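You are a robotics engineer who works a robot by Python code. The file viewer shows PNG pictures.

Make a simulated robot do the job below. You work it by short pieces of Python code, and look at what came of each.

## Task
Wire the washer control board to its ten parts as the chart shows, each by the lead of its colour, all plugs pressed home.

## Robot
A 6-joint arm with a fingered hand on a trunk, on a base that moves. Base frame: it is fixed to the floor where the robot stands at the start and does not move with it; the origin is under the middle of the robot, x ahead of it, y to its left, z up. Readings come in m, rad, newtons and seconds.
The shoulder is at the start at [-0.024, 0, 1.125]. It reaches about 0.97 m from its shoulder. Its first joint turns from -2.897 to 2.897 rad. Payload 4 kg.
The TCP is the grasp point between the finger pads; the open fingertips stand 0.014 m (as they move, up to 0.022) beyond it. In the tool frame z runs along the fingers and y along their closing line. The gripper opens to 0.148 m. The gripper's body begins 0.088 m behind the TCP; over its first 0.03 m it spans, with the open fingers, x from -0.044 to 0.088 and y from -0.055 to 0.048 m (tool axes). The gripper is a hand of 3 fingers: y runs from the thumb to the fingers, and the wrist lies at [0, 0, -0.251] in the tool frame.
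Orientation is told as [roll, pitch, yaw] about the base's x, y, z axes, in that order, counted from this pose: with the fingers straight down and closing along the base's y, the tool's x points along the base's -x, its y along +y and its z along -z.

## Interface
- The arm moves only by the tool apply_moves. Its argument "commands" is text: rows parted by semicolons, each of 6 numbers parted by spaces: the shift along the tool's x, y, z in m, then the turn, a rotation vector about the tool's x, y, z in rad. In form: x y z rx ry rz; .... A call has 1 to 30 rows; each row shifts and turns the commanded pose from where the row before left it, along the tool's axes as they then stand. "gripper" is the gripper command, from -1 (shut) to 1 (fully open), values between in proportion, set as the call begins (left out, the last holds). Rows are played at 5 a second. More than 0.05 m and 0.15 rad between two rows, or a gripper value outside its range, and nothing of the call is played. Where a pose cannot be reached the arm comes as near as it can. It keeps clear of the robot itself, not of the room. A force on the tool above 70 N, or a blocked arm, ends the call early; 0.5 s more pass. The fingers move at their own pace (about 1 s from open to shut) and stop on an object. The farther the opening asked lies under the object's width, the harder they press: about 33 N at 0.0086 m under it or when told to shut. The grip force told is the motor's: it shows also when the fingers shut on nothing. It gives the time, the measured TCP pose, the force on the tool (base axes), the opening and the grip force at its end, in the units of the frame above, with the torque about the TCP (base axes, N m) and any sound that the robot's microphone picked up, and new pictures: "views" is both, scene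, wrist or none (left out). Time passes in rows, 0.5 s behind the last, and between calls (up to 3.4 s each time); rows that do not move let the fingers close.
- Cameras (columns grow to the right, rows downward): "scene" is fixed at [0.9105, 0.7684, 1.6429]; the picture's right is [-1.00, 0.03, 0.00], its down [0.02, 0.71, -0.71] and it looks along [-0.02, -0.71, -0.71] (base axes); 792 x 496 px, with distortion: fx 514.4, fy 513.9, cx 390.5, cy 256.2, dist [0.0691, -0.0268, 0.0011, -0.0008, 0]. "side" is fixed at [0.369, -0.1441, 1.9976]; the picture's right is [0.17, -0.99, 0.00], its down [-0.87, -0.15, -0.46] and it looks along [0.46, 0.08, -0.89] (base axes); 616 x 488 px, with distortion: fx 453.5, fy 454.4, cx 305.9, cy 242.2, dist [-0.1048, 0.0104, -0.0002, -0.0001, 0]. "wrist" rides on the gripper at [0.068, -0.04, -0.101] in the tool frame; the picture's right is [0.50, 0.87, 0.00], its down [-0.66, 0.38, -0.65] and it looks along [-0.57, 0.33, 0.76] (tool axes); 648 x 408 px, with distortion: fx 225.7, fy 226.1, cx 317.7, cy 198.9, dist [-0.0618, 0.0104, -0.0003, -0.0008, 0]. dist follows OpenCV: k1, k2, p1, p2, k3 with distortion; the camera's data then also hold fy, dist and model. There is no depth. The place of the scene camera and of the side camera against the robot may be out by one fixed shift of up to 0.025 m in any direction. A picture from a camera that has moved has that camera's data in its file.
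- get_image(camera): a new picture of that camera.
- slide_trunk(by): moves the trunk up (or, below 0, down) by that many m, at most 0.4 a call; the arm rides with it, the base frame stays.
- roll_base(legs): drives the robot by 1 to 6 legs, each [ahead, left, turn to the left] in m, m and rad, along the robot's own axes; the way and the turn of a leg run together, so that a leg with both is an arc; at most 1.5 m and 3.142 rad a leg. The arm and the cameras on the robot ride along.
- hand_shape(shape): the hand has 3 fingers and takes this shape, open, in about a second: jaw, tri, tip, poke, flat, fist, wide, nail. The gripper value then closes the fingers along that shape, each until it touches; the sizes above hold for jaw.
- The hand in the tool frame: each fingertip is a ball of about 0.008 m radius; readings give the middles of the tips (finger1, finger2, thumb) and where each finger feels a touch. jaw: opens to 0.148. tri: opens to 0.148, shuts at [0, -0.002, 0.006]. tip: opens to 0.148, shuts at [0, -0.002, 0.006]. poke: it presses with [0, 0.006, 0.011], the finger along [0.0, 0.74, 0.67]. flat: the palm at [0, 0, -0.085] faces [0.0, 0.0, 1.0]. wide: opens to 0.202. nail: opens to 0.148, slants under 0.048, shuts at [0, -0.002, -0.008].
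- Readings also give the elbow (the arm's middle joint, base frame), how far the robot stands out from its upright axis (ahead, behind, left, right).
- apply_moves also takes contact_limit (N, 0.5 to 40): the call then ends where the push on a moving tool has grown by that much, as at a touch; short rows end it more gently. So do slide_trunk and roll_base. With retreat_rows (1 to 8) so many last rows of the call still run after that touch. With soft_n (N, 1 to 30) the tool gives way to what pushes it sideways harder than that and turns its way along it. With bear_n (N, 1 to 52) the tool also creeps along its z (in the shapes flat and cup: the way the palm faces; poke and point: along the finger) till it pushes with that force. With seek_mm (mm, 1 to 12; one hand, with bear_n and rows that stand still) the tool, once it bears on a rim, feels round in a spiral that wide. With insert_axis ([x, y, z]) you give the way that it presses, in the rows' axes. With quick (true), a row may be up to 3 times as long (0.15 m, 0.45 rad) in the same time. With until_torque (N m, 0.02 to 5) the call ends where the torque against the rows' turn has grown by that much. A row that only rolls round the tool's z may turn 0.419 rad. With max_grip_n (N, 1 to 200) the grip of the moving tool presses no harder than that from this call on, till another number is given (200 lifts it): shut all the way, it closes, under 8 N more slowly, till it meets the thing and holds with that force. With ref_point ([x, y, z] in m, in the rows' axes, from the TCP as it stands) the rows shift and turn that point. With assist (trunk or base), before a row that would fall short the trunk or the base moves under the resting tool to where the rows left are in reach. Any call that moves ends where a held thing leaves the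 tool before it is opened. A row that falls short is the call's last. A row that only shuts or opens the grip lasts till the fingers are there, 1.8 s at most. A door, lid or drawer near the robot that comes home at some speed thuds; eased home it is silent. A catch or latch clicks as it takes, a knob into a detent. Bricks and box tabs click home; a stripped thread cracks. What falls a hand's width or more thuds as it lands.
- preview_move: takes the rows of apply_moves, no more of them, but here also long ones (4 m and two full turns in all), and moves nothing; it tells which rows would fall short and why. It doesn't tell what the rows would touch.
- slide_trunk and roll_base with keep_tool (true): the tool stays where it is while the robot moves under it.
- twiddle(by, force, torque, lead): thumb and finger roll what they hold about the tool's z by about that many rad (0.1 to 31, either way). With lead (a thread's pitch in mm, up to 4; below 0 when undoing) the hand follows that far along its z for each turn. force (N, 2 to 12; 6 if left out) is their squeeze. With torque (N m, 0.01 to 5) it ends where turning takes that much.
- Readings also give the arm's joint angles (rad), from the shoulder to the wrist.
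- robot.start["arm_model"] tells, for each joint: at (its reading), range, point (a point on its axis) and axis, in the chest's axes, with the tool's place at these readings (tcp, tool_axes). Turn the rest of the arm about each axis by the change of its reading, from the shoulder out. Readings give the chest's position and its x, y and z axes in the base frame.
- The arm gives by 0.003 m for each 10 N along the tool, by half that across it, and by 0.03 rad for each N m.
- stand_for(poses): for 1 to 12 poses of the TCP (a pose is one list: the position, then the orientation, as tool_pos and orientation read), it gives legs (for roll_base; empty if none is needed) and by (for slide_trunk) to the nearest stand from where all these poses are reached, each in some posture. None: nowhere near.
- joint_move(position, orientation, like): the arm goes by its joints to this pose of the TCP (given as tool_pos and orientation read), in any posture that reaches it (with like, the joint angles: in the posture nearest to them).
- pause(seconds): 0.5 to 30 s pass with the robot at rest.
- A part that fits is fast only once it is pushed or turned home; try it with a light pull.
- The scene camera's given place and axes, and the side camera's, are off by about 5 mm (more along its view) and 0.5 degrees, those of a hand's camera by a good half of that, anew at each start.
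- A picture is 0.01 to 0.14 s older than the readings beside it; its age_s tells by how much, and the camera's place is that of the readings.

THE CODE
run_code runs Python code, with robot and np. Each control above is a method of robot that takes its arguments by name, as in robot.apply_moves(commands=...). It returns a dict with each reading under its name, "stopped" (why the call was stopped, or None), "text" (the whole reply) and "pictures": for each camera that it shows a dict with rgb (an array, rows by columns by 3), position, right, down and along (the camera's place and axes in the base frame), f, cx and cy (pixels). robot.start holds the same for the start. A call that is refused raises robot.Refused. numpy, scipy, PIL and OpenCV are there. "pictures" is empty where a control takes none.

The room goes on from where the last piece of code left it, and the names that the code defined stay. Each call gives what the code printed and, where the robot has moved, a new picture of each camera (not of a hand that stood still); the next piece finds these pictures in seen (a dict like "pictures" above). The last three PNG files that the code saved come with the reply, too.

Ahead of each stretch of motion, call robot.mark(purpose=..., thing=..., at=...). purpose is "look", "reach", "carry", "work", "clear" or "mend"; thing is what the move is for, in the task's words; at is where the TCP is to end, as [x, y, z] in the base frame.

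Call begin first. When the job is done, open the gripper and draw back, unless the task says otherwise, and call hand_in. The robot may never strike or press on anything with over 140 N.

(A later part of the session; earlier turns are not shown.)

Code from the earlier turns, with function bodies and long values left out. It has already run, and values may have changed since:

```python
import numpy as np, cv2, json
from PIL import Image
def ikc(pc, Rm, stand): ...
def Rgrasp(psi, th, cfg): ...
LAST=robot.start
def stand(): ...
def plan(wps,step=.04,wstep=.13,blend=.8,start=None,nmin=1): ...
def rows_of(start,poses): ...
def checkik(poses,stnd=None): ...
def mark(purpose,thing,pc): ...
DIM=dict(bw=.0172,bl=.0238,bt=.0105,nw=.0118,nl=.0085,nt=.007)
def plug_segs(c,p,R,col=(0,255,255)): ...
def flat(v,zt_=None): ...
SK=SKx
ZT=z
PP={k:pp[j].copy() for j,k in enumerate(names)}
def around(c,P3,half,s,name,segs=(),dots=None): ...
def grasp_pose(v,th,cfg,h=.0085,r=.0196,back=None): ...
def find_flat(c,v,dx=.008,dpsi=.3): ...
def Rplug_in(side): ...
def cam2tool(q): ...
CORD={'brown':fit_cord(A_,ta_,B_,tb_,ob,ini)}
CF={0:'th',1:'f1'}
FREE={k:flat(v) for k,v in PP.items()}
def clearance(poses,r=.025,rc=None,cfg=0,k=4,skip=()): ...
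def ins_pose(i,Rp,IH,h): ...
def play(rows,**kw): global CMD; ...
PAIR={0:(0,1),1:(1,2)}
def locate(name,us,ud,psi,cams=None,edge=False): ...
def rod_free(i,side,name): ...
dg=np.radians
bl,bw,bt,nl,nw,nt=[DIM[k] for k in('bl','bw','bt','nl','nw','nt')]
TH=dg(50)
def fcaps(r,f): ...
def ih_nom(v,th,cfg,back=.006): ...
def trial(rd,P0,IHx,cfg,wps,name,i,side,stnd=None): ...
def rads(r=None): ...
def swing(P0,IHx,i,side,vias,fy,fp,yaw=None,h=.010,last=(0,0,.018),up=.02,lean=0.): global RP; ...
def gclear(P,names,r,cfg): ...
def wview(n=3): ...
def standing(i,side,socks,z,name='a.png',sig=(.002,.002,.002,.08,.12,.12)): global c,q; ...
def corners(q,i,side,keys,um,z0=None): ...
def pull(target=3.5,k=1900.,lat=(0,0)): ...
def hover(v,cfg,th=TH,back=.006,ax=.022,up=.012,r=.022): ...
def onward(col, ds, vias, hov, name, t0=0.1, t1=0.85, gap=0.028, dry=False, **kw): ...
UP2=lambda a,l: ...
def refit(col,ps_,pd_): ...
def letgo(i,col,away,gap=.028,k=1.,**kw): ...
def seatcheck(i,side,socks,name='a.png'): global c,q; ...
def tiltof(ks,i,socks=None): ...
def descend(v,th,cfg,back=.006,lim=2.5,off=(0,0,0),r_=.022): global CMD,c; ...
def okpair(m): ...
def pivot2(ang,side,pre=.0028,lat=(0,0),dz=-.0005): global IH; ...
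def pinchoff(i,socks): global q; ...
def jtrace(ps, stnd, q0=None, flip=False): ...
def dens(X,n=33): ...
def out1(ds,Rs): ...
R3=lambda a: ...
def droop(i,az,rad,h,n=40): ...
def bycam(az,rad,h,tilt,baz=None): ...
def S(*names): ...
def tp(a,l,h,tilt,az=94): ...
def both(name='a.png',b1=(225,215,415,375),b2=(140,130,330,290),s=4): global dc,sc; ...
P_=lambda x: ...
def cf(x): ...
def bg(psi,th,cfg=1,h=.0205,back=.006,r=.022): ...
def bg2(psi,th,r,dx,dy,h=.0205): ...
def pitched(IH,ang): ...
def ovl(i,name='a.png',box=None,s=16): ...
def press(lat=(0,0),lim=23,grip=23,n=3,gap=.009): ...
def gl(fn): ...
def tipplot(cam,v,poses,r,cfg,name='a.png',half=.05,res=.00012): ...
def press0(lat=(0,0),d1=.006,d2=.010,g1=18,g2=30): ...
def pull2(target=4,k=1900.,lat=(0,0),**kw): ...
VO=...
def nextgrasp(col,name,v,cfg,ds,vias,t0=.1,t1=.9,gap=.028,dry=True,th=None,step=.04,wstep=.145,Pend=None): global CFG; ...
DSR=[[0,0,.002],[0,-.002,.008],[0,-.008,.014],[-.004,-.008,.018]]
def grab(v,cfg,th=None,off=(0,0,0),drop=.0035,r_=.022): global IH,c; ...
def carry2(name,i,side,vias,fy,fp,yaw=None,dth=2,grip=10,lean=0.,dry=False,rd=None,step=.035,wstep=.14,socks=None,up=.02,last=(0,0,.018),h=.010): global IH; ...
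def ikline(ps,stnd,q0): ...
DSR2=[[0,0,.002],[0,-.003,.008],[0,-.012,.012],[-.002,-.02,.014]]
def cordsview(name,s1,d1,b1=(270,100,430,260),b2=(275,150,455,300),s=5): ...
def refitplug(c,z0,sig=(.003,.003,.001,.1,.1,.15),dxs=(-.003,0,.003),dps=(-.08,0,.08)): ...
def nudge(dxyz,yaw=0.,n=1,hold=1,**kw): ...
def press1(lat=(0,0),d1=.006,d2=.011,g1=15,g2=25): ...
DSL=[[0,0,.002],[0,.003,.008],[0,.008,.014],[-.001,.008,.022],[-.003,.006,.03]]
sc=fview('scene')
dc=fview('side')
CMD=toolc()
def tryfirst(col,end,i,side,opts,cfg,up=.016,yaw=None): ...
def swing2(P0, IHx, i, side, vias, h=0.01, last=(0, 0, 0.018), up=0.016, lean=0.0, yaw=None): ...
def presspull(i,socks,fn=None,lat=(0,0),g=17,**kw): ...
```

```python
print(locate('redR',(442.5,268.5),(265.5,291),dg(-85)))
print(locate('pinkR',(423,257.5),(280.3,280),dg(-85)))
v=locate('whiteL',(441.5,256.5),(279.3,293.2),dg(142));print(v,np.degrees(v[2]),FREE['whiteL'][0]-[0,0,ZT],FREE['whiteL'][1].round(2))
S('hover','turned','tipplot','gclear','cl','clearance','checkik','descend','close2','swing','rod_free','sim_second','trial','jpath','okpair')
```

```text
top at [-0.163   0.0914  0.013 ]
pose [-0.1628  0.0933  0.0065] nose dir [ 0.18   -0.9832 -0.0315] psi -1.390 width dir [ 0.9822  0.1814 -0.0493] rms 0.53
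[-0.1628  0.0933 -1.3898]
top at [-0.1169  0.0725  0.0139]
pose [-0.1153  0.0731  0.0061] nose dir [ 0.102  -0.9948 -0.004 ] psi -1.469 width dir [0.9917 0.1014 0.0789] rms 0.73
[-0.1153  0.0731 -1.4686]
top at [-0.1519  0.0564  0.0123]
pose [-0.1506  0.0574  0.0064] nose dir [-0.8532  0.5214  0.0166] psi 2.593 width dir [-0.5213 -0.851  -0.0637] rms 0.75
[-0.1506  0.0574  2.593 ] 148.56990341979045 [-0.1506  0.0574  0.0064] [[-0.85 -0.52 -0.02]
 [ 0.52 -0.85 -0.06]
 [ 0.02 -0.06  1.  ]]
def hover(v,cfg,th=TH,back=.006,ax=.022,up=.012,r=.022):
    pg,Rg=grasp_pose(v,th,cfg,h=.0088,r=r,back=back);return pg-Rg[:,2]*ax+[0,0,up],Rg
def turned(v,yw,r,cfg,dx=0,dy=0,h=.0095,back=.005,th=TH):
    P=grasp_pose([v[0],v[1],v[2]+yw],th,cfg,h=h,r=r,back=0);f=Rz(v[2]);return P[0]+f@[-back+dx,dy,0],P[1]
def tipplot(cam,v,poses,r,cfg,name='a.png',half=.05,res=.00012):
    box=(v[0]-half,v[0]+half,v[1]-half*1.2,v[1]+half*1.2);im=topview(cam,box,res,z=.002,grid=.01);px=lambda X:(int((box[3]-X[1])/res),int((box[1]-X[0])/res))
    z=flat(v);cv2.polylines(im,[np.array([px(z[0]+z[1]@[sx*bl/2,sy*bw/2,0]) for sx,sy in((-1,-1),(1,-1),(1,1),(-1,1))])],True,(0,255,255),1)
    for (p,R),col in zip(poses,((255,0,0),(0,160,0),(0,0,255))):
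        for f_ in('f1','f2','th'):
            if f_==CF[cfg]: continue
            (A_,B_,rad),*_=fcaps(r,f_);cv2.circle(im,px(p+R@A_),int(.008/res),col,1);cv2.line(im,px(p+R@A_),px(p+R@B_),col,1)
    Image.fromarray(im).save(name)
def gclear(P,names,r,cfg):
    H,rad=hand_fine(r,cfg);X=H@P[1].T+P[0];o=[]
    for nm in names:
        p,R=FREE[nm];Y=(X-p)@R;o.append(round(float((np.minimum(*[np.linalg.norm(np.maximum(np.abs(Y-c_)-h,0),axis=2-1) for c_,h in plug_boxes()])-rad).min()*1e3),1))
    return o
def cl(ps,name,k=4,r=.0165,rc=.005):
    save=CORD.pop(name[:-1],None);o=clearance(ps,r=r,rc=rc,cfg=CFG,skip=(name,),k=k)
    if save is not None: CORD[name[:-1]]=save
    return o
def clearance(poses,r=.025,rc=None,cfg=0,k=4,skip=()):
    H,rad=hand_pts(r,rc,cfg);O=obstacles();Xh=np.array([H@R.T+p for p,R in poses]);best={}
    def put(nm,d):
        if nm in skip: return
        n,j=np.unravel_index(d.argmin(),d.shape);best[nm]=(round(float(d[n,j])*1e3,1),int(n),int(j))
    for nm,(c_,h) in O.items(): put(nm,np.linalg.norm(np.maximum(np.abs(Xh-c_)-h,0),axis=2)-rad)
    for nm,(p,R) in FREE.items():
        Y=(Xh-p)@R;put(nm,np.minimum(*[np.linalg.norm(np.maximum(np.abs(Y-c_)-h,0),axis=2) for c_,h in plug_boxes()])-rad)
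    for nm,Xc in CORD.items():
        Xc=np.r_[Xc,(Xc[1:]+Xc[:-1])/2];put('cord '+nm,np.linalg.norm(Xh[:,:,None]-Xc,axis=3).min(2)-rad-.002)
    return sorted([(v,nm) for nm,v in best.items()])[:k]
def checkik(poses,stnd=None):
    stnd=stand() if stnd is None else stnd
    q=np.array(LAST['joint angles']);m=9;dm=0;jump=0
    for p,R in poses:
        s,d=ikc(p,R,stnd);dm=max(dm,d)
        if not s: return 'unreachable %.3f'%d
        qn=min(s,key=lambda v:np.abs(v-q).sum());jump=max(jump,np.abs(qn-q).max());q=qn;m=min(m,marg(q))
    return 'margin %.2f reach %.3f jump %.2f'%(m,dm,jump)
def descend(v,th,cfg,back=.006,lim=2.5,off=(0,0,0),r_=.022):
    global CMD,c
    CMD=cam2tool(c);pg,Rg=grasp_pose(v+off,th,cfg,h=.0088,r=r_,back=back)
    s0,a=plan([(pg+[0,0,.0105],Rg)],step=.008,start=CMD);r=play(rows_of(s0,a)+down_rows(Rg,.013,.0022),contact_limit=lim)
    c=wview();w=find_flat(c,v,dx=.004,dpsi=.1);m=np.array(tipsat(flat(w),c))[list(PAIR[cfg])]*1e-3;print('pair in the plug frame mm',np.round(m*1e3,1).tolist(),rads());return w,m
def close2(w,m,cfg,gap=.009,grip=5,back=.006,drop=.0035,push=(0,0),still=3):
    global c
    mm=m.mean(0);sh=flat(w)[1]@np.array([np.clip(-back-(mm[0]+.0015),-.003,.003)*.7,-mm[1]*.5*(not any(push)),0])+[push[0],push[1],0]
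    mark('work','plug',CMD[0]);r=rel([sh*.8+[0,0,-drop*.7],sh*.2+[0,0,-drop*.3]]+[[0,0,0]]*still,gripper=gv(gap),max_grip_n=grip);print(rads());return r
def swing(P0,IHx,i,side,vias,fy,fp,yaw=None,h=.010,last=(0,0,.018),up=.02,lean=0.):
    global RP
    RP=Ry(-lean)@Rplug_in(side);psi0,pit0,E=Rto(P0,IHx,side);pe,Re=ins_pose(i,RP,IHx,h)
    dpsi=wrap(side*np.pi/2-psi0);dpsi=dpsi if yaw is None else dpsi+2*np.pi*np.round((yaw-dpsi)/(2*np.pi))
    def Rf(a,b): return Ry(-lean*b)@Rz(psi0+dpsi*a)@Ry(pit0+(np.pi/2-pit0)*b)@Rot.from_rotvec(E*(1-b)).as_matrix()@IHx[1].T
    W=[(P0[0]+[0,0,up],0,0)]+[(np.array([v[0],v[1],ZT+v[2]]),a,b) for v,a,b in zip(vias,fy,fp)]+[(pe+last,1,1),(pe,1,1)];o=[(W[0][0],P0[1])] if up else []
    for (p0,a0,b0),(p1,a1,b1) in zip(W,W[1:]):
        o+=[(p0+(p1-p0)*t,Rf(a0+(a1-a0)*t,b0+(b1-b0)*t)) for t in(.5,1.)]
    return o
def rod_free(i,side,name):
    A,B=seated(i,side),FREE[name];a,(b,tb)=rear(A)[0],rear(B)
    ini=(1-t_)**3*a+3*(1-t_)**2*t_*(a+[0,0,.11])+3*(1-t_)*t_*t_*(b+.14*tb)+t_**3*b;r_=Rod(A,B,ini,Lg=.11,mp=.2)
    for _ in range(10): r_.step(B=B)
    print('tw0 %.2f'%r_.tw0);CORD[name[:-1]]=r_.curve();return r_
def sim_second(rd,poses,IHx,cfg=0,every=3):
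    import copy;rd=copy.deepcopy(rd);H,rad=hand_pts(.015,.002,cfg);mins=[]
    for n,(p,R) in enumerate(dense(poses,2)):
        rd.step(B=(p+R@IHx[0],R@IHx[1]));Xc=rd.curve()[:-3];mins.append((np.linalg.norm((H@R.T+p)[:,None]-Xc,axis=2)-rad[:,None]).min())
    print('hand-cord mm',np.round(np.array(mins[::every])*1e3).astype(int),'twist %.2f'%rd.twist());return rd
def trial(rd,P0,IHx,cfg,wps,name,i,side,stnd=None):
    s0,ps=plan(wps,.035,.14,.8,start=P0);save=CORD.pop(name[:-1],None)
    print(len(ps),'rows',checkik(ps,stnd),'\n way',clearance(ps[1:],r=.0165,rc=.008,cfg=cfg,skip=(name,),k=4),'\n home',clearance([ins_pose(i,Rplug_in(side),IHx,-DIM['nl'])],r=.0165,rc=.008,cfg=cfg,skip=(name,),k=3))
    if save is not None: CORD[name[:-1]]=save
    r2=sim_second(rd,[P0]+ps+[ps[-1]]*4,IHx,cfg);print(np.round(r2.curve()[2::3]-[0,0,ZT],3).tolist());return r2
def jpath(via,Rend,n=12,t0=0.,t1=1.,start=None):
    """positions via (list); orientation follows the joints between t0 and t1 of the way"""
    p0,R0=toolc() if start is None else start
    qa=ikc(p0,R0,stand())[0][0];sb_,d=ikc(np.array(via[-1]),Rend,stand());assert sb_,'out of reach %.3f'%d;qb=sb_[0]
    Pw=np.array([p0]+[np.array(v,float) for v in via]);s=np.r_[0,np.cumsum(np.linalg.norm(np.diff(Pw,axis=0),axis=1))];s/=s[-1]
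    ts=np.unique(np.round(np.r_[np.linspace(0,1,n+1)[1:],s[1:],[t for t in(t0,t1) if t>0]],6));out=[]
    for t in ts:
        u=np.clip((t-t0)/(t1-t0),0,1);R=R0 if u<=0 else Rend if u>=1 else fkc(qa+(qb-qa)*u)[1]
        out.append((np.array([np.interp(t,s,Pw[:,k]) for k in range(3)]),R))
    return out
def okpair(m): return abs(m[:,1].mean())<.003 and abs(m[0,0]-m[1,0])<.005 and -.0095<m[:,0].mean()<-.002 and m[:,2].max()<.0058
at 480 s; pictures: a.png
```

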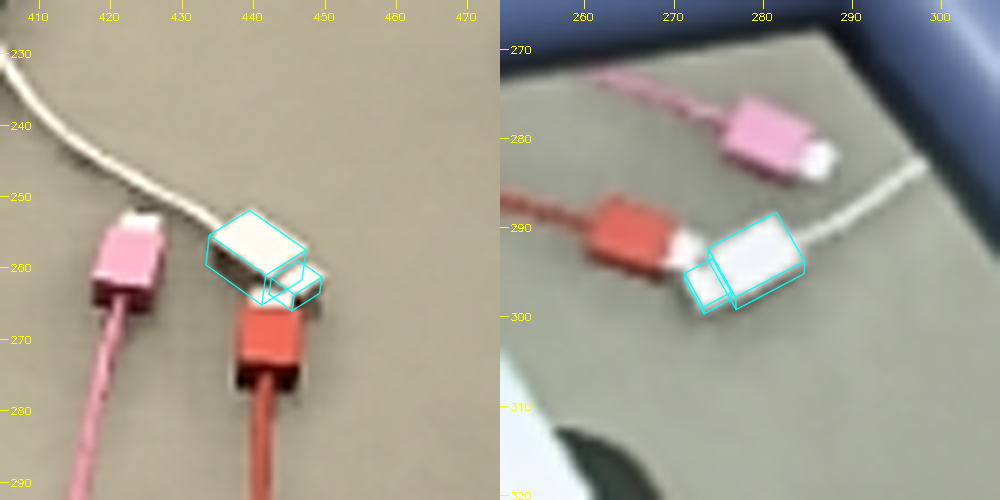

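```python
rd=rod_free(8,-1,'whiteL')
S('cordsview','drawcords','refit','grasp_pose','hand_pts','ih_pinch','ih_nom')
print(CORD.keys(),np.degrees(TH))
v=PP['whiteL']
for ps_ in (149,140,135,130,120):
    for th in (35,40,45,50):
        P=grasp_pose([v[0],v[1],dg(ps_)],dg(th),0,h=.0088,r=.022,back=.006)
        sv=CORD.pop('white');o=clearance([P],r=.021,cfg=0,k=4,skip=('whiteL',));CORD['white']=sv
        print(ps_,th,checkik([P])[:24],o)
```

```text
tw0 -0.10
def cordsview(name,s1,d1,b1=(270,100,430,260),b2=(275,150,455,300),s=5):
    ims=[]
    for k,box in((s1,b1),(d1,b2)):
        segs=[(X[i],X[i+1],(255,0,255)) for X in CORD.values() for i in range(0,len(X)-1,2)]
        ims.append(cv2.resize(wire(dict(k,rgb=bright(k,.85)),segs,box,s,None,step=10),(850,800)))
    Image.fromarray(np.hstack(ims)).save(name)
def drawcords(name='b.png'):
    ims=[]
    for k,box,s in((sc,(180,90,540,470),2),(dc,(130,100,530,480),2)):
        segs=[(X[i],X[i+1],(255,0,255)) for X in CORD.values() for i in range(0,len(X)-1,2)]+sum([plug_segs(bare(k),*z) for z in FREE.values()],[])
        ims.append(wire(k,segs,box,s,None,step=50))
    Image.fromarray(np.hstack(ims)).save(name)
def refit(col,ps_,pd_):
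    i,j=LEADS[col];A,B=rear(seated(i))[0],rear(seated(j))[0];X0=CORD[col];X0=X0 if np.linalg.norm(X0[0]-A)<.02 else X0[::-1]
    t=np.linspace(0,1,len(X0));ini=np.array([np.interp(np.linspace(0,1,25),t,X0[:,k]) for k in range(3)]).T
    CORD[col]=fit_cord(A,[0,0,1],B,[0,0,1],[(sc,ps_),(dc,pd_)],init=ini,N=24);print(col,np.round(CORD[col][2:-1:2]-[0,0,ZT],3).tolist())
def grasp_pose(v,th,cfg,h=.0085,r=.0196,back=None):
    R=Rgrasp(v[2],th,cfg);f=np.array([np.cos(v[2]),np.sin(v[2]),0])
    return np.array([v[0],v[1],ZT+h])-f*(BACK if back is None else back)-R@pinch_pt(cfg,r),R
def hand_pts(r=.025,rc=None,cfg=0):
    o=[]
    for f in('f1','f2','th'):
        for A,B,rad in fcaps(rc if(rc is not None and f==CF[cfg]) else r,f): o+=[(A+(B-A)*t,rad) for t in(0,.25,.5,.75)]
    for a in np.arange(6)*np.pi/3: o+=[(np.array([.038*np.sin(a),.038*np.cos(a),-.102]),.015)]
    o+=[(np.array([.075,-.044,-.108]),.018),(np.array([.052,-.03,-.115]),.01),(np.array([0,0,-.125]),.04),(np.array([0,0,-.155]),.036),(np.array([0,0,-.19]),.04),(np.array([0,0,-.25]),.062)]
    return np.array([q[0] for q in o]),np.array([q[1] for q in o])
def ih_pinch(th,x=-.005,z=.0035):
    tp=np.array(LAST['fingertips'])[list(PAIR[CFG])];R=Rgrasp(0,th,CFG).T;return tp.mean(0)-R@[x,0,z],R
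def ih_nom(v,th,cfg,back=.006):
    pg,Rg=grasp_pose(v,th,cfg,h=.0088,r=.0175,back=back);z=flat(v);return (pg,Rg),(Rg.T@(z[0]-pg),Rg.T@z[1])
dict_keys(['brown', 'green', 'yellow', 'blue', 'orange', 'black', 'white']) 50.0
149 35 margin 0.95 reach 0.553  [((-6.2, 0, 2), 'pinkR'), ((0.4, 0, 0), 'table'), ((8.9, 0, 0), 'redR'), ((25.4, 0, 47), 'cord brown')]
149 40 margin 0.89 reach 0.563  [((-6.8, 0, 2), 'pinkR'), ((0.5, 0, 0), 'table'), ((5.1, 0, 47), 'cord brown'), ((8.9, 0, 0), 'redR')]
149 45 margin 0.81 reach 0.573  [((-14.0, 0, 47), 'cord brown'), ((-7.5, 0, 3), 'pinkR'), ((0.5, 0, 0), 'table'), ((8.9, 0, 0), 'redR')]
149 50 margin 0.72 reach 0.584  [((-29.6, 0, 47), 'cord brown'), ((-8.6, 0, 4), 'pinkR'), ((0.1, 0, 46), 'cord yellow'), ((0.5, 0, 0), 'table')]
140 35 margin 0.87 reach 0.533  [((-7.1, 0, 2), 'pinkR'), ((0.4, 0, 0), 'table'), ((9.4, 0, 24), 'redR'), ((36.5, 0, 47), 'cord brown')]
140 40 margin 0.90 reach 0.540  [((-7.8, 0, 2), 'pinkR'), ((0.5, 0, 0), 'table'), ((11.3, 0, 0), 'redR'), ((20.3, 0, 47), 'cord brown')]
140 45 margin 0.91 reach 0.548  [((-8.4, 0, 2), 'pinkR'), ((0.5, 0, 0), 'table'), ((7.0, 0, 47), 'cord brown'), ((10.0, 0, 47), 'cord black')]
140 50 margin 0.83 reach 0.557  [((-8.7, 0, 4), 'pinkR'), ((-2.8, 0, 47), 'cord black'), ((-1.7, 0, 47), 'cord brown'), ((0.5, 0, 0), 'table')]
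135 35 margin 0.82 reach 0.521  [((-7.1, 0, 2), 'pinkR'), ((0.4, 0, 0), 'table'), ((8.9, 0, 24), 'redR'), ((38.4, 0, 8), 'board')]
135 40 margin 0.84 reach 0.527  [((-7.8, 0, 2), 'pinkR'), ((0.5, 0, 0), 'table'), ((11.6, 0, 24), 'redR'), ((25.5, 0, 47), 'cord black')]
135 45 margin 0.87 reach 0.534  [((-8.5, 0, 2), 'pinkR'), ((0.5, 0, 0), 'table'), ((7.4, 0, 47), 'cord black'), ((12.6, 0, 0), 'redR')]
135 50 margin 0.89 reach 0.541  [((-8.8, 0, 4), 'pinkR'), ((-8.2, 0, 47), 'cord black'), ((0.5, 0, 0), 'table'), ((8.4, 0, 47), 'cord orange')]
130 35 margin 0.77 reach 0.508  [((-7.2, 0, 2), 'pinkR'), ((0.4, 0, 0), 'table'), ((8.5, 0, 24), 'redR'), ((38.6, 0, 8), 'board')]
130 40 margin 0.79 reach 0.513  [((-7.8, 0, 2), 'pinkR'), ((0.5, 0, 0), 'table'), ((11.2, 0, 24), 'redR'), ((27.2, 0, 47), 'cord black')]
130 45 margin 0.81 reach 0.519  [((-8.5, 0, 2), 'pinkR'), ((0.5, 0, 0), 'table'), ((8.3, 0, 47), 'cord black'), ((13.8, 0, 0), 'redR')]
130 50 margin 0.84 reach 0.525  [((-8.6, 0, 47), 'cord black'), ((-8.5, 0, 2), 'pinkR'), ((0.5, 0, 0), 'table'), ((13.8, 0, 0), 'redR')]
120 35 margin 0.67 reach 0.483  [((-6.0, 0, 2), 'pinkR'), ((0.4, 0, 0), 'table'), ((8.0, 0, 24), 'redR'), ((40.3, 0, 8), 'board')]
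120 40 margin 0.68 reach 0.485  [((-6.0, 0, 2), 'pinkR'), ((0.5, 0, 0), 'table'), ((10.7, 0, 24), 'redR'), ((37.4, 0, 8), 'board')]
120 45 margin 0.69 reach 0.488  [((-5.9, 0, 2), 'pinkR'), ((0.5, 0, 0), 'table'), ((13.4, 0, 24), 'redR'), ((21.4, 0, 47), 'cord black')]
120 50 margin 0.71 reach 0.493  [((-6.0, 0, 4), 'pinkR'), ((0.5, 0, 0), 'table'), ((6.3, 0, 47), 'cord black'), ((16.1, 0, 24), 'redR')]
at 480 s; pictures: none, as the robot has not moved
```

```python
S('fcaps','Rgrasp','pinch_pt','hand_fine','rads')
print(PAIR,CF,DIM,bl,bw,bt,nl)
for cfg in (0,1):
  P=grasp_pose([v[0],v[1],dg(140)],dg(42),cfg,h=.0088,r=.021,back=.006)
  for f_ in('f1','f2','th'):
    print(cfg,f_,[(np.round(P[0]+P[1]@A-[0,0,ZT],3).tolist(),rad) for A,B,rad in fcaps(.021,f_)])
tipplot(sc,v,[grasp_pose([v[0],v[1],dg(140)],dg(42),0,h=.0088,r=.021,back=.006)],.021,0,half=.06,res=.00015)
```

```text
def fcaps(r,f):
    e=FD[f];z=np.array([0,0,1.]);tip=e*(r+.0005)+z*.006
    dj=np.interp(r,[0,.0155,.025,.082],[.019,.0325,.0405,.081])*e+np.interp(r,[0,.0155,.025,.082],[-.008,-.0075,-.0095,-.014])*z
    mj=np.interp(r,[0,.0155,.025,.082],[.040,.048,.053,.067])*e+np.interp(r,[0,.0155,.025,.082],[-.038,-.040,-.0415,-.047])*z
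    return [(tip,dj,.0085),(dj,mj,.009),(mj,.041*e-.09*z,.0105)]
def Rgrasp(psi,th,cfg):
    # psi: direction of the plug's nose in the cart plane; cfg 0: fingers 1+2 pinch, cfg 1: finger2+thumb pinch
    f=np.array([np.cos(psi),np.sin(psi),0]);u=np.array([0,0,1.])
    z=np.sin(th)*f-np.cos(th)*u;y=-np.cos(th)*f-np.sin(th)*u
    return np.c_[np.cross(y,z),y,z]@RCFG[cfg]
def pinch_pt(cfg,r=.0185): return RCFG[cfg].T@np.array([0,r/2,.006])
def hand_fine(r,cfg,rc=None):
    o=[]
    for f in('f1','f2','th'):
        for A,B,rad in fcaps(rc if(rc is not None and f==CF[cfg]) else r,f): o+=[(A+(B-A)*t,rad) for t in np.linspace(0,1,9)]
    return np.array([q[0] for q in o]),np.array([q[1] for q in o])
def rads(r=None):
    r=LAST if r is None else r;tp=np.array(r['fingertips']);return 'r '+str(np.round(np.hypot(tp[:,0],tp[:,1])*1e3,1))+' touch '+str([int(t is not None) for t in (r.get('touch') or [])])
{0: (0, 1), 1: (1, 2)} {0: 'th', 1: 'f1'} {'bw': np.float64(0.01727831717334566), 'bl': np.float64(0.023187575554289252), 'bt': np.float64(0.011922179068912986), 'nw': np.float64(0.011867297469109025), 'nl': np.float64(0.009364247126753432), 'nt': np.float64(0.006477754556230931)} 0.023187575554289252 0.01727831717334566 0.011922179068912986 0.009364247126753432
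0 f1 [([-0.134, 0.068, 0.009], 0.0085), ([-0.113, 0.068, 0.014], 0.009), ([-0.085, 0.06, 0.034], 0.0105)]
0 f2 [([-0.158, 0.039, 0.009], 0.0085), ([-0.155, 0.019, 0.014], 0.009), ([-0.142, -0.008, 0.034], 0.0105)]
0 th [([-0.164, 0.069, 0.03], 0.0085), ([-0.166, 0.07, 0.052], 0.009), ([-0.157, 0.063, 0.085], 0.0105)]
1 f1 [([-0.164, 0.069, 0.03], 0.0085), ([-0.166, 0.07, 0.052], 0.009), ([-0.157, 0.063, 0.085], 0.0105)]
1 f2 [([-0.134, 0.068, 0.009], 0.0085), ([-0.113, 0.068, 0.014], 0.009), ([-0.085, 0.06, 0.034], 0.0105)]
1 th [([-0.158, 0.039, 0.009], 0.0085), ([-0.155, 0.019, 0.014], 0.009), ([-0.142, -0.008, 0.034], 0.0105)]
at 480 s; pictures: a.png
```

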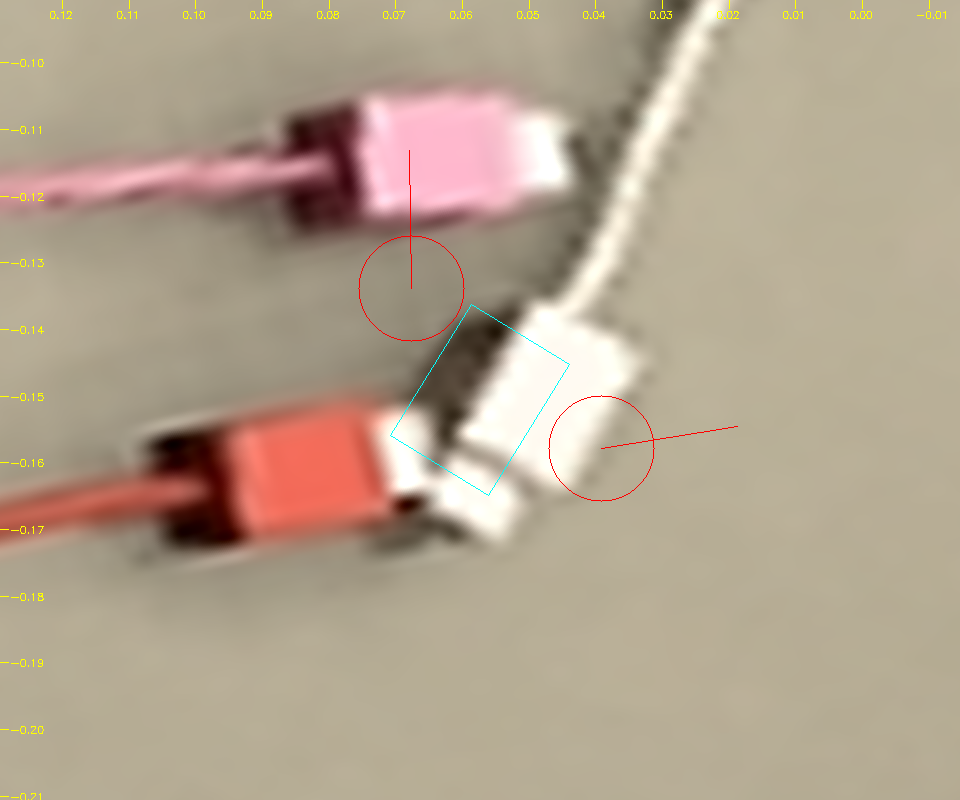

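```python
def tip_pose(X,f,psi,th,r,cfg=0):
    R=Rgrasp(psi,th,cfg);return np.array([X[0],X[1],ZT+X[2]])-R@fcaps(r,f)[0][0],R
res=[]
for ps_ in (110,120,130,140,150):
  for th in (20,25,30,35,42):
    for ta in (-.143,-.140,-.137):
      for tl in (.078,.082,.086,.09,.094):
        P=tip_pose((ta,tl,.0105),'f2',dg(ps_),dg(th),.024)
        g=gclear(P,['whiteL','redR','pinkR'],.024,0)
        Pe=(P[0]+[.029,.02,0],P[1])
        o=[x for x in clearance([P,Pe],r=.024,cfg=0,k=8,skip=('whiteL','redR','pinkR','table'))][0]
        f1=P[0]+P[1]@fcaps(.024,'f1')[0][0]
        res.append((min(g+[o[0][0]/3]),ps_,th,ta,tl,g,o,np.round(f1[:2],3).tolist()))
for tl in (.078,.082,.086,.09,.094):
    for x in sorted([r_ for r_ in res if r_[4]==tl],key=lambda x:-x[0])[:4]: print(x)
print('pink later grasp vs red',gclear(grasp_pose(PP['pinkR'],TH,0,h=.0088,r=.021,back=.006),['redR'],.021,0))
```

```text
(1.0, 150, 20, -0.137, 0.078, [1.0, 4.5, 3.1], ((9.1, 0, 16), 'cord white'), [-0.116, 0.115])
(0.4, 150, 25, -0.137, 0.078, [0.4, 6.8, 2.8], ((3.6, 1, 44), 'cord green'), [-0.116, 0.115])
(-0.0, 140, 20, -0.137, 0.078, [-0.0, 7.4, 3.6], ((7.9, 0, 16), 'cord white'), [-0.11, 0.111])
(-0.1, 150, 20, -0.14, 0.078, [-0.1, 4.6, 6.1], ((8.2, 0, 16), 'cord white'), [-0.119, 0.115])
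(2.7, 150, 20, -0.137, 0.082, [2.9, 6.6, 2.7], ((11.2, 0, 16), 'cord white'), [-0.116, 0.119])
(2.0, 150, 20, -0.14, 0.082, [2.0, 3.6, 5.7], ((10.4, 0, 16), 'cord white'), [-0.119, 0.119])
(1.8, 140, 20, -0.137, 0.082, [1.8, 6.6, 3.1], ((9.9, 1, 4), 'board'), [-0.11, 0.115])
(1.1, 130, 20, -0.137, 0.082, [1.1, 6.6, 3.1], ((5.7, 1, 4), 'board'), [-0.104, 0.109])
(3.8, 150, 20, -0.14, 0.086, [4.0, 3.8, 5.3], ((13.0, 0, 16), 'cord white'), [-0.119, 0.123])
(2.9, 140, 20, -0.137, 0.086, [3.7, 6.6, 2.9], ((9.9, 1, 4), 'board'), [-0.11, 0.119])
(2.7, 140, 20, -0.14, 0.086, [2.7, 3.6, 5.9], ((12.3, 0, 16), 'cord white'), [-0.113, 0.119])
(2.3, 150, 20, -0.137, 0.086, [5.1, 6.7, 2.3], ((13.6, 1, 45), 'cord green'), [-0.116, 0.123])
(4.5, 150, 20, -0.14, 0.09, [6.5, 4.5, 4.9], ((16.0, 0, 16), 'cord white'), [-0.119, 0.127])
(4.0, 140, 20, -0.14, 0.09, [5.0, 4.0, 6.0], ((12.4, 1, 4), 'board'), [-0.113, 0.123])
(3.1, 140, 20, -0.137, 0.09, [6.2, 7.0, 3.1], ((9.9, 1, 4), 'board'), [-0.11, 0.123])
(2.6666666666666665, 130, 20, -0.14, 0.09, [3.8, 3.1, 6.8], ((8.0, 1, 4), 'board'), [-0.107, 0.117])
(5.0, 150, 20, -0.14, 0.094, [9.3, 5.2, 5.0], ((16.8, 1, 45), 'cord green'), [-0.119, 0.131])
(4.133333333333334, 140, 20, -0.14, 0.094, [7.6, 4.7, 6.4], ((12.4, 1, 4), 'board'), [-0.113, 0.127])
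(3.3000000000000003, 140, 20, -0.137, 0.094, [8.9, 7.6, 3.6], ((9.9, 1, 4), 'board'), [-0.11, 0.127])
(2.6666666666666665, 130, 20, -0.14, 0.094, [6.3, 3.5, 7.6], ((8.0, 1, 4), 'board'), [-0.107, 0.121])
pink later grasp vs red [-5.7]
at 480 s; pictures: none, as the robot has not moved
```

```python
PS=tip_pose((-.138,.081,.0115),'f2',dg(143),dg(20),.025)
print(gclear(PS,['whiteL','redR','pinkR'],.025,0),np.round(PS[0]+PS[1]@fcaps(.025,'f1')[0][0]-[0,0,ZT],3))
print(clearance([PS,(PS[0]+[.028,.006,0],PS[1])],r=.025,cfg=0,k=6,skip=('whiteL','redR','pinkR','table')))
print(np.round(CORD['white'][::3]-[0,0,ZT],3).tolist())
Ph=(PS[0]+[0,0,.022],PS[1])
ps=nextgrasp('white','whiteL',v,0,DSR,[(-.06,-.255,.10),(-.13,-.17,.11),(-.155,-.03,.095)],t0=.05,t1=.9,gap=.034,Pend=Ph,dry=True)
cordsview('a.png',sc,dc,b1=(300,110,460,280),b2=(260,170,440,320))
```

```text
[2.5, 5.6, 4.2] [-0.111  0.116  0.011]
[((10.6, 0, 16), 'cord white'), ((13.0, 1, 4), 'board'), ((15.2, 1, 37), 'cord green'), ((31.6, 1, 8), 'plug2'), ((31.8, 1, 8), 'sock2'), ((34.1, 1, 8), 'sock3')]
[[0.0, -0.21, 0.048], [0.001, -0.191, 0.091], [0.002, -0.147, 0.107], [-0.001, -0.101, 0.095], [-0.012, -0.062, 0.07], [-0.031, -0.029, 0.041], [-0.062, 0.0, 0.019], [-0.1, 0.027, 0.008], [-0.141, 0.051, 0.006]]
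24 rows margin 0.47 reach 0.562 jump 0.22 [((17.0, 19, 12), 'pinkR'), ((17.5, 19, 12), 'redR'), ((19.2, 19, 12), 'whiteL'), ((19.5, 0, 12), 'cord white'), ((25.0, 19, 0), 'table')]
at 480 s; pictures: a.png
```

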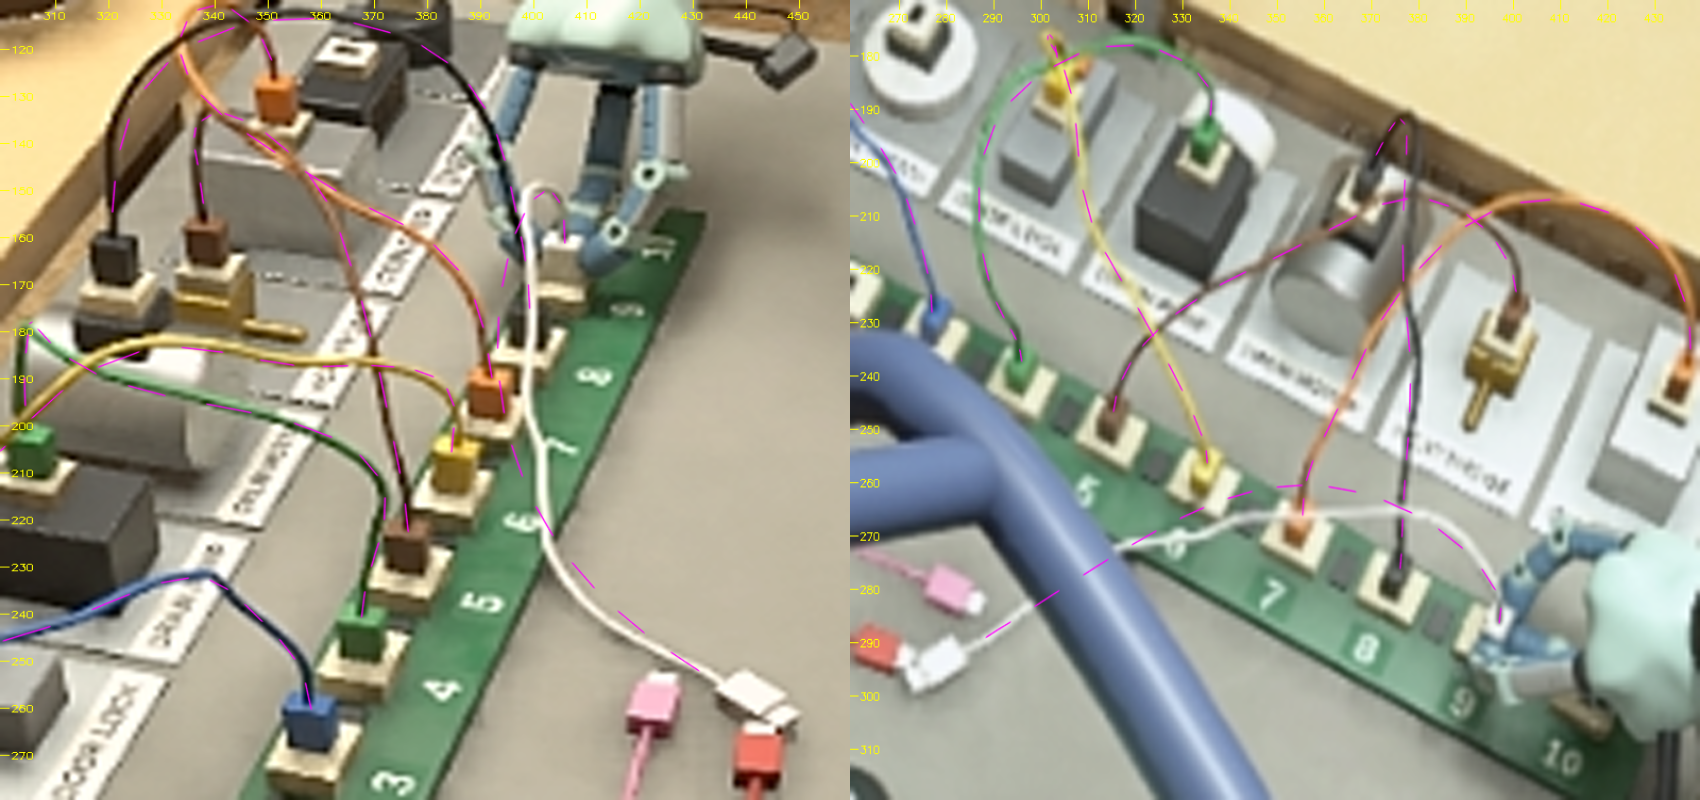

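```python
for th,ps_ in ((42,140),(45,138)):
    vv=np.array([v[0],v[1],dg(ps_)]);P0,IHx=ih_nom(vv,dg(th),0)
    VW=dict(vias=[(-.175,.02,.075),(-.195,-.12,.115),(-.16,-.275,.13),(-.05,-.37,.14),(.09,-.375,.145)],fy=[.1,.32,.6,.85,.97],fp=[.3,.5,.55,.7,.92])
    wps=swing(P0,IHx,18,-1,VW['vias'],VW['fy'],VW['fp'],yaw=np.pi)
    sv=FREE.pop('pinkR');r2=trial(rd,P0,IHx,0,wps,'whiteL',18,-1);FREE['pinkR']=sv
print(SK[18]-[0,0,ZT],SK[19]-[0,0,ZT],SK[17]-[0,0,ZT])
```

```text
26 rows margin 0.16 reach 0.699 jump 3.11 
 way [((15.7, 24, 24), 'sock18'), ((20.4, 24, 28), 'part18'), ((26.7, 0, 0), 'redR'), ((29.1, 0, 12), 'table')] 
 home [((-3.4, 0, 24), 'sock18'), ((1.1, 0, 28), 'part18'), ((15.3, 0, 32), 'sock19')]
hand-cord mm [33 34 35 35 34 34 34 33 33 33 34 36 37 36 35 35 37 38 38 38] twist 4.34
[[0.006, -0.21, 0.079], [0.033, -0.208, 0.119], [0.068, -0.21, 0.151], [0.106, -0.223, 0.177], [0.137, -0.254, 0.194], [0.154, -0.298, 0.19], [0.157, -0.334, 0.16], [0.154, -0.349, 0.115]]
26 rows margin 0.19 reach 0.696 jump 3.08 
 way [((16.4, 24, 24), 'sock18'), ((22.2, 24, 28), 'part18'), ((26.9, 0, 0), 'redR'), ((29.1, 0, 12), 'table')] 
 home [((-2.5, 0, 24), 'sock18'), ((2.9, 0, 28), 'part18'), ((18.1, 0, 32), 'sock19')]
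hand-cord mm [27 33 33 34 33 33 33 32 32 32 33 35 36 35 34 35 36 37 37 37] twist 4.34
[[0.006, -0.21, 0.079], [0.033, -0.208, 0.119], [0.068, -0.21, 0.151], [0.106, -0.223, 0.177], [0.137, -0.254, 0.194], [0.154, -0.298, 0.19], [0.157, -0.334, 0.16], [0.154, -0.349, 0.115]]
[ 0.1534 -0.35    0.0567] [ 0.1534 -0.45    0.0447] [ 0.1534 -0.25    0.071 ]
at 480 s; pictures: none, as the robot has not moved
```

```python
S('jprint','ikc','press0','ins_pose','pitched','over','pinchoff','pull2')
for th in (42,45,50):
    vv=np.array([v[0],v[1],dg(140)]);P0,IHx=ih_nom(vv,dg(th),0)
    print(th,clearance([ins_pose(18,Rplug_in(-1),IHx,-DIM['nl'])],r=.0165,rc=.008,cfg=0,skip=('whiteL',),k=3))
P0,IHx=ih_nom(np.array([v[0],v[1],dg(140)]),dg(44),0)
wps=swing(P0,IHx,18,-1,VW['vias'],VW['fy'],VW['fp'],yaw=np.pi);s0,ps=plan(wps,.035,.14,.8,start=P0)
for p,R in ps:
    s,d=ikc(p,R,stand());print(np.round(p-[0,0,ZT],3),round(d,3),[np.round(x,2).tolist() for x in s])
```

```text
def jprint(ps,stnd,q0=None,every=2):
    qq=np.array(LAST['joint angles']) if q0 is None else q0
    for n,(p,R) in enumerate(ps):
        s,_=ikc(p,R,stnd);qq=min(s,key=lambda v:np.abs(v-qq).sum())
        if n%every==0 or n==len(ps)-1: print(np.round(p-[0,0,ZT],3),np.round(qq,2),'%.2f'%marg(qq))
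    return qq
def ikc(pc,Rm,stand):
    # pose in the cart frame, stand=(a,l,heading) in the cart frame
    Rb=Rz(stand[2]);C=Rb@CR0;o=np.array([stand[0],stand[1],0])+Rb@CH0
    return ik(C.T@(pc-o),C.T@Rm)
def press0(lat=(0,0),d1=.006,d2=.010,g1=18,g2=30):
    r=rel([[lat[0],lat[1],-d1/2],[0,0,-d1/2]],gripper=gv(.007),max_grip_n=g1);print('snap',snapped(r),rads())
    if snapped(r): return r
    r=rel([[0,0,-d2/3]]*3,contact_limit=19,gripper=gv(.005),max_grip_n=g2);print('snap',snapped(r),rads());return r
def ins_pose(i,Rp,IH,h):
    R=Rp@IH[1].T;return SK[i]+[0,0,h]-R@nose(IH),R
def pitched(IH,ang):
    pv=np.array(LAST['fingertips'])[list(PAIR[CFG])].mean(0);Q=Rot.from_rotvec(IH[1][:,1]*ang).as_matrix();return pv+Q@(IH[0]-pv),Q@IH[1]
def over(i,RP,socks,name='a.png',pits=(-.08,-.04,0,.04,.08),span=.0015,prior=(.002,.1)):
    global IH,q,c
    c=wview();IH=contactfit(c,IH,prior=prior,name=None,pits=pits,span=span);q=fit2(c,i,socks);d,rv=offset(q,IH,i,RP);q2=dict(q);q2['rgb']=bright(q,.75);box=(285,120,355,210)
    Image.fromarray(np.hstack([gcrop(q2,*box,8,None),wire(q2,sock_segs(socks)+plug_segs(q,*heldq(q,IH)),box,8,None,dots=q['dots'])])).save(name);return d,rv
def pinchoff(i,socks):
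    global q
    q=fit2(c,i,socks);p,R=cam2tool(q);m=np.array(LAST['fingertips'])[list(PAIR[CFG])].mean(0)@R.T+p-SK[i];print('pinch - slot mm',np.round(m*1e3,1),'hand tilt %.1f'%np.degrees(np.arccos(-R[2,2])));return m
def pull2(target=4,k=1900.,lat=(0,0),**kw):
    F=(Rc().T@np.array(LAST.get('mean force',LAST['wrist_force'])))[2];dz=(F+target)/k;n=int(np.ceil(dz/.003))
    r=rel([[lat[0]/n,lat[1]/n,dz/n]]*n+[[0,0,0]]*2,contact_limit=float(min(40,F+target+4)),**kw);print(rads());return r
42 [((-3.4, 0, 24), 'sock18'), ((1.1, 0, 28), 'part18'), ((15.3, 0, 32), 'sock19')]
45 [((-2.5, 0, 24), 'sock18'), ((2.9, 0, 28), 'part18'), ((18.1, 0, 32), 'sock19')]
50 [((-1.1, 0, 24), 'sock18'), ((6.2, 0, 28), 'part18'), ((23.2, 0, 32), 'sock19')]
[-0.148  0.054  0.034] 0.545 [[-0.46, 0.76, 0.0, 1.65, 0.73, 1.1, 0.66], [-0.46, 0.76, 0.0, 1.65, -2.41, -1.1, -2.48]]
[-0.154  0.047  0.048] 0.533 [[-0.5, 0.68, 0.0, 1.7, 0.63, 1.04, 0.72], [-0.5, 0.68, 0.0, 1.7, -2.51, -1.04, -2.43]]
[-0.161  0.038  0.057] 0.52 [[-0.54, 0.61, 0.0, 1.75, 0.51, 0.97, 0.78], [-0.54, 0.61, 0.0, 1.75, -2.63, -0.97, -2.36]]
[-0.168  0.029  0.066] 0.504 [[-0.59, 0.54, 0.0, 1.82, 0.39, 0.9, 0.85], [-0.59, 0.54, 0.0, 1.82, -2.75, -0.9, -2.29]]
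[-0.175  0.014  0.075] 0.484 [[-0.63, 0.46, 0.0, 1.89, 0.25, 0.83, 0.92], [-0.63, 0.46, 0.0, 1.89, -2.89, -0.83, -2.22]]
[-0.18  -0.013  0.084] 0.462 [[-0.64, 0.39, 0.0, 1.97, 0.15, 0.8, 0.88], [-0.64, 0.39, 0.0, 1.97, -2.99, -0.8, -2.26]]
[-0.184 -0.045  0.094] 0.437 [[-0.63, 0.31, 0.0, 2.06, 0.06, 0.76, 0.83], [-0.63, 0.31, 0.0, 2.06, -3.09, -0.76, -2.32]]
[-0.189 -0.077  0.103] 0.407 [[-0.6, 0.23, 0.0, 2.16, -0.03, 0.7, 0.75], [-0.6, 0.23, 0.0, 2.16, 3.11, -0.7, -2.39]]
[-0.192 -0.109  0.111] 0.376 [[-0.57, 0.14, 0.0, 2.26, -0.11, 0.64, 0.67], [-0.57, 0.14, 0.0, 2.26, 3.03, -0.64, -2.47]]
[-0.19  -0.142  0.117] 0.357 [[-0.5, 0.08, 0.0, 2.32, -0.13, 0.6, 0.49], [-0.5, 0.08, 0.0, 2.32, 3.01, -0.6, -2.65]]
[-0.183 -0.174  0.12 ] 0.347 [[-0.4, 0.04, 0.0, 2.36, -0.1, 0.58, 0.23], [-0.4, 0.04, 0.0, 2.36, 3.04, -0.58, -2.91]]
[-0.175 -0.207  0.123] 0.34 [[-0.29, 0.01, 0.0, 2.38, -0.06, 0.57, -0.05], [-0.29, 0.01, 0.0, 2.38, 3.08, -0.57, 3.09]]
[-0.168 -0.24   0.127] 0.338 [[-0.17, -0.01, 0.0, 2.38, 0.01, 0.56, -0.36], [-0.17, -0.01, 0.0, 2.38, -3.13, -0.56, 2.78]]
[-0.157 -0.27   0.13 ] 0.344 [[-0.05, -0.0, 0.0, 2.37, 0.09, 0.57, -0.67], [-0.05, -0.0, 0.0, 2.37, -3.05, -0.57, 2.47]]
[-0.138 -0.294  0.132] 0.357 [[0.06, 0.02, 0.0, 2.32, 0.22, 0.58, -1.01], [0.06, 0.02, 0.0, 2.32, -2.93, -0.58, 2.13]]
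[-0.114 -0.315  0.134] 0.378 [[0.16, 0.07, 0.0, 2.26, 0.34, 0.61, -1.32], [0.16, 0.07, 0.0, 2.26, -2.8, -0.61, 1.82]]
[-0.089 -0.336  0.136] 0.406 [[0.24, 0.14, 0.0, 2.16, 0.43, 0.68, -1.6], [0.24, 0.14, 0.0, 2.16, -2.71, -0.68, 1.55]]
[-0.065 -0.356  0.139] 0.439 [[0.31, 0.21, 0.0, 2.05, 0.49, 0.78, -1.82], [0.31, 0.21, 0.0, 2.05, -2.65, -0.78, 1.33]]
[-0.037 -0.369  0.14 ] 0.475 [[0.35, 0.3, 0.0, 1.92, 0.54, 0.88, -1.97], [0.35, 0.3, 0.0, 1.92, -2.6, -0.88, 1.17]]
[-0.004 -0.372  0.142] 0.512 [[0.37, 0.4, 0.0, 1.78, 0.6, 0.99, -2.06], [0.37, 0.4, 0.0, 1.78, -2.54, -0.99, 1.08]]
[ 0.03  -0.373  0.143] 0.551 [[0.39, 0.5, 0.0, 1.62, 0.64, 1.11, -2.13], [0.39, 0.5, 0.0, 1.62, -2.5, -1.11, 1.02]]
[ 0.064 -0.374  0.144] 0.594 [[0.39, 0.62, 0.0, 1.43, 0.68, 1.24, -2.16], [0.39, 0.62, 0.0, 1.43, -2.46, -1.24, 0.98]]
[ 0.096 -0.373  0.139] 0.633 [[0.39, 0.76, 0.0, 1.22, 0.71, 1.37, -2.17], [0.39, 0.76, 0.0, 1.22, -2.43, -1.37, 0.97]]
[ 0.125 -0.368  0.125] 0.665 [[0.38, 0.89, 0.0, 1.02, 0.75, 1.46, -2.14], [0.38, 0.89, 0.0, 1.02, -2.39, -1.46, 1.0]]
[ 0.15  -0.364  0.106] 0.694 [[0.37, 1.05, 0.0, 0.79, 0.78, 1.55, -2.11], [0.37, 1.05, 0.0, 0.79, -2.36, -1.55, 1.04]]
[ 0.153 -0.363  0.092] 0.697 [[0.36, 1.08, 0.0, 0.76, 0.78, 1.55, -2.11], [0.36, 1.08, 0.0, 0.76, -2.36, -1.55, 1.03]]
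at 480 s; pictures: none, as the robot has not moved
```

```python
r=nextgrasp('white','whiteL',v,0,DSR,[(-.06,-.255,.10),(-.13,-.17,.11),(-.155,-.03,.095)],t0=.05,t1=.9,gap=.034,Pend=Ph,dry=False)
print(rads(),np.round(LAST['joint angles'],2))
c=wview()
wp=find_flat(c,PP['pinkR'],dx=.004,dpsi=.1);ww=find_flat(c,v,dx=.005,dpsi=.15);wr=find_flat(c,PP['redR'],dx=.004,dpsi=.1)
print(wp-PP['pinkR'],ww-v,wr-PP['redR'])
around(c,flat(wp)[0]+[-.02,0,0],110,4,'a.png',plug_segs(c,*flat(wp))+plug_segs(c,*flat(ww))+plug_segs(c,*flat(wr)))
print(cam2tool(c)[0]-CMD[0])
```

```text
24 rows margin 0.47 reach 0.562 jump 0.22 [((17.0, 19, 12), 'pinkR'), ((17.5, 19, 12), 'redR'), ((19.2, 19, 12), 'whiteL'), ((19.5, 0, 12), 'cord white'), ((25.0, 19, 0), 'table')]
t 485.7 tcp [-0.1314  0.1068  0.9033] F [ 0.3  0.9 -0.3] gap 0.035 grip 0.1 |  | 
    off command mm [1.2 2.2 0. ]
r [24.7 24.2 24.1] touch [] [-0.69  0.69  0.    1.58  0.34  0.89  1.11]
flat [-0.117   0.0739 -1.5381] moved [-0.0017  0.0008 -0.0695]
flat [-0.1524  0.0575  2.6026] moved [-0.0018  0.0001  0.0095]
flat [-0.1635  0.0937 -1.3744] moved [-0.0007  0.0004  0.0154]
[-0.0017  0.0008 -0.0695] [-0.0018  0.0001  0.0095] [-0.0007  0.0004  0.0154]
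[0.0012 0.0025 0.0003]
at 486 s; pictures: scene, wrist, side, a.png
```

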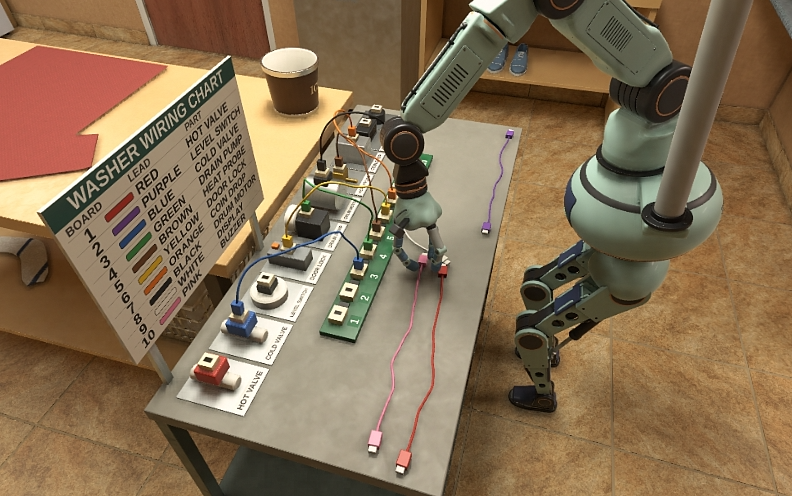

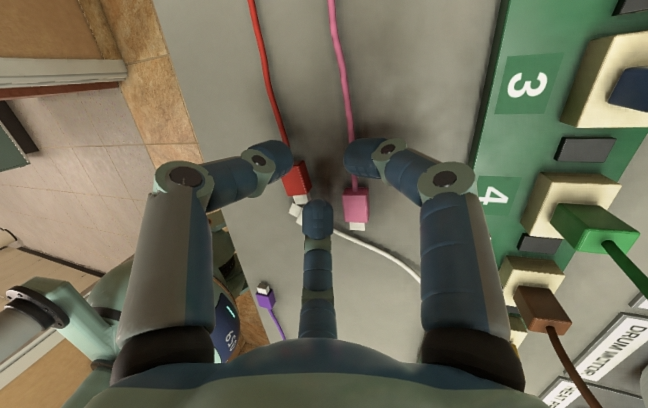

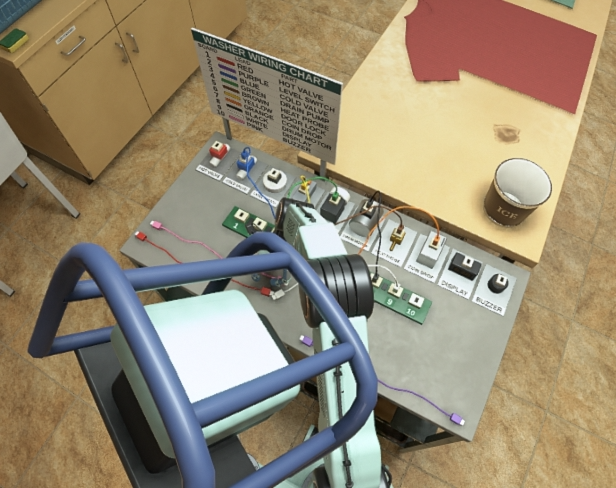

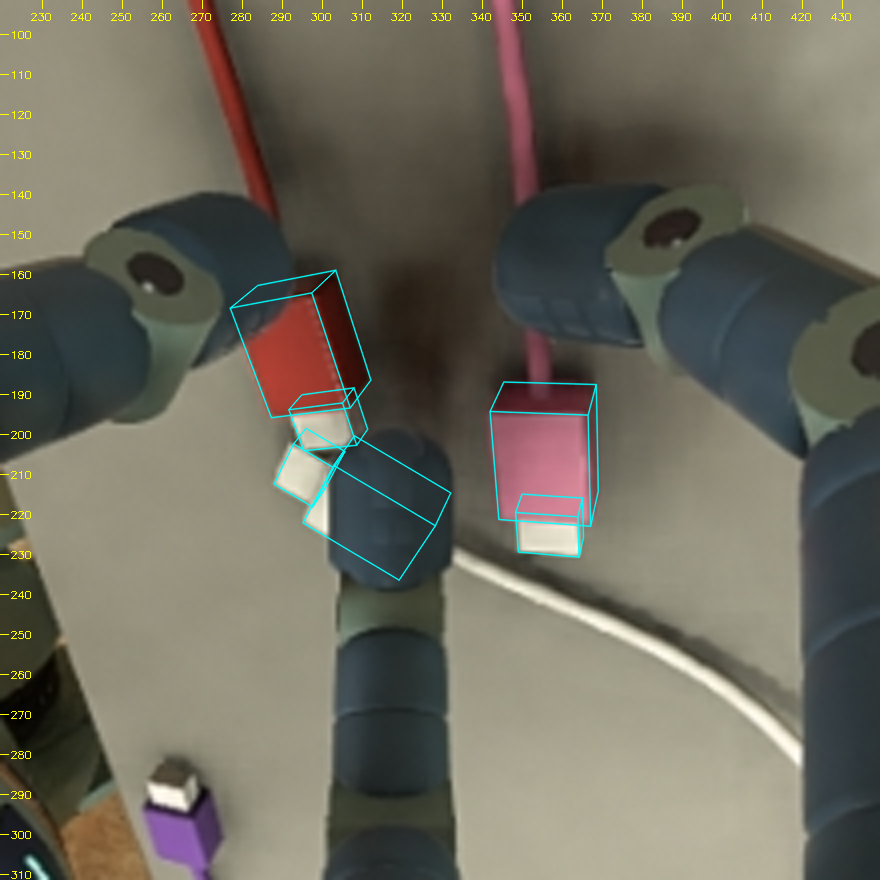

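```python
CMD=cam2tool(c)
p0=PS[0]+[-.0013,-.0007,0];R0=PS[1];p1=p0+[.031,.004,0]
mark('work','pink lead, slide its plug aside',p1)
s0,ps=plan([(p0+[0,0,.004],R0),(p0+[.002,0,0],R0),(p1,R0)],step=.0075,start=CMD)
r=play(rows_of(s0,ps),contact_limit=3)
c=wview();around(c,flat(wp)[0]+[.01,0,0],110,4,'a.png')
print(cam2tool(c)[0]-p1)
```

```text
t 488.2 tcp [-0.1005  0.1069  0.8824] F [-0.1 -0.1  0.5] gap 0.035 grip 0.1 |  | 
    off command mm [ 2.4 -1.   1.1]
[ 0.0026 -0.0005  0.0013]
at 488 s; pictures: scene, wrist, side, a.png
```

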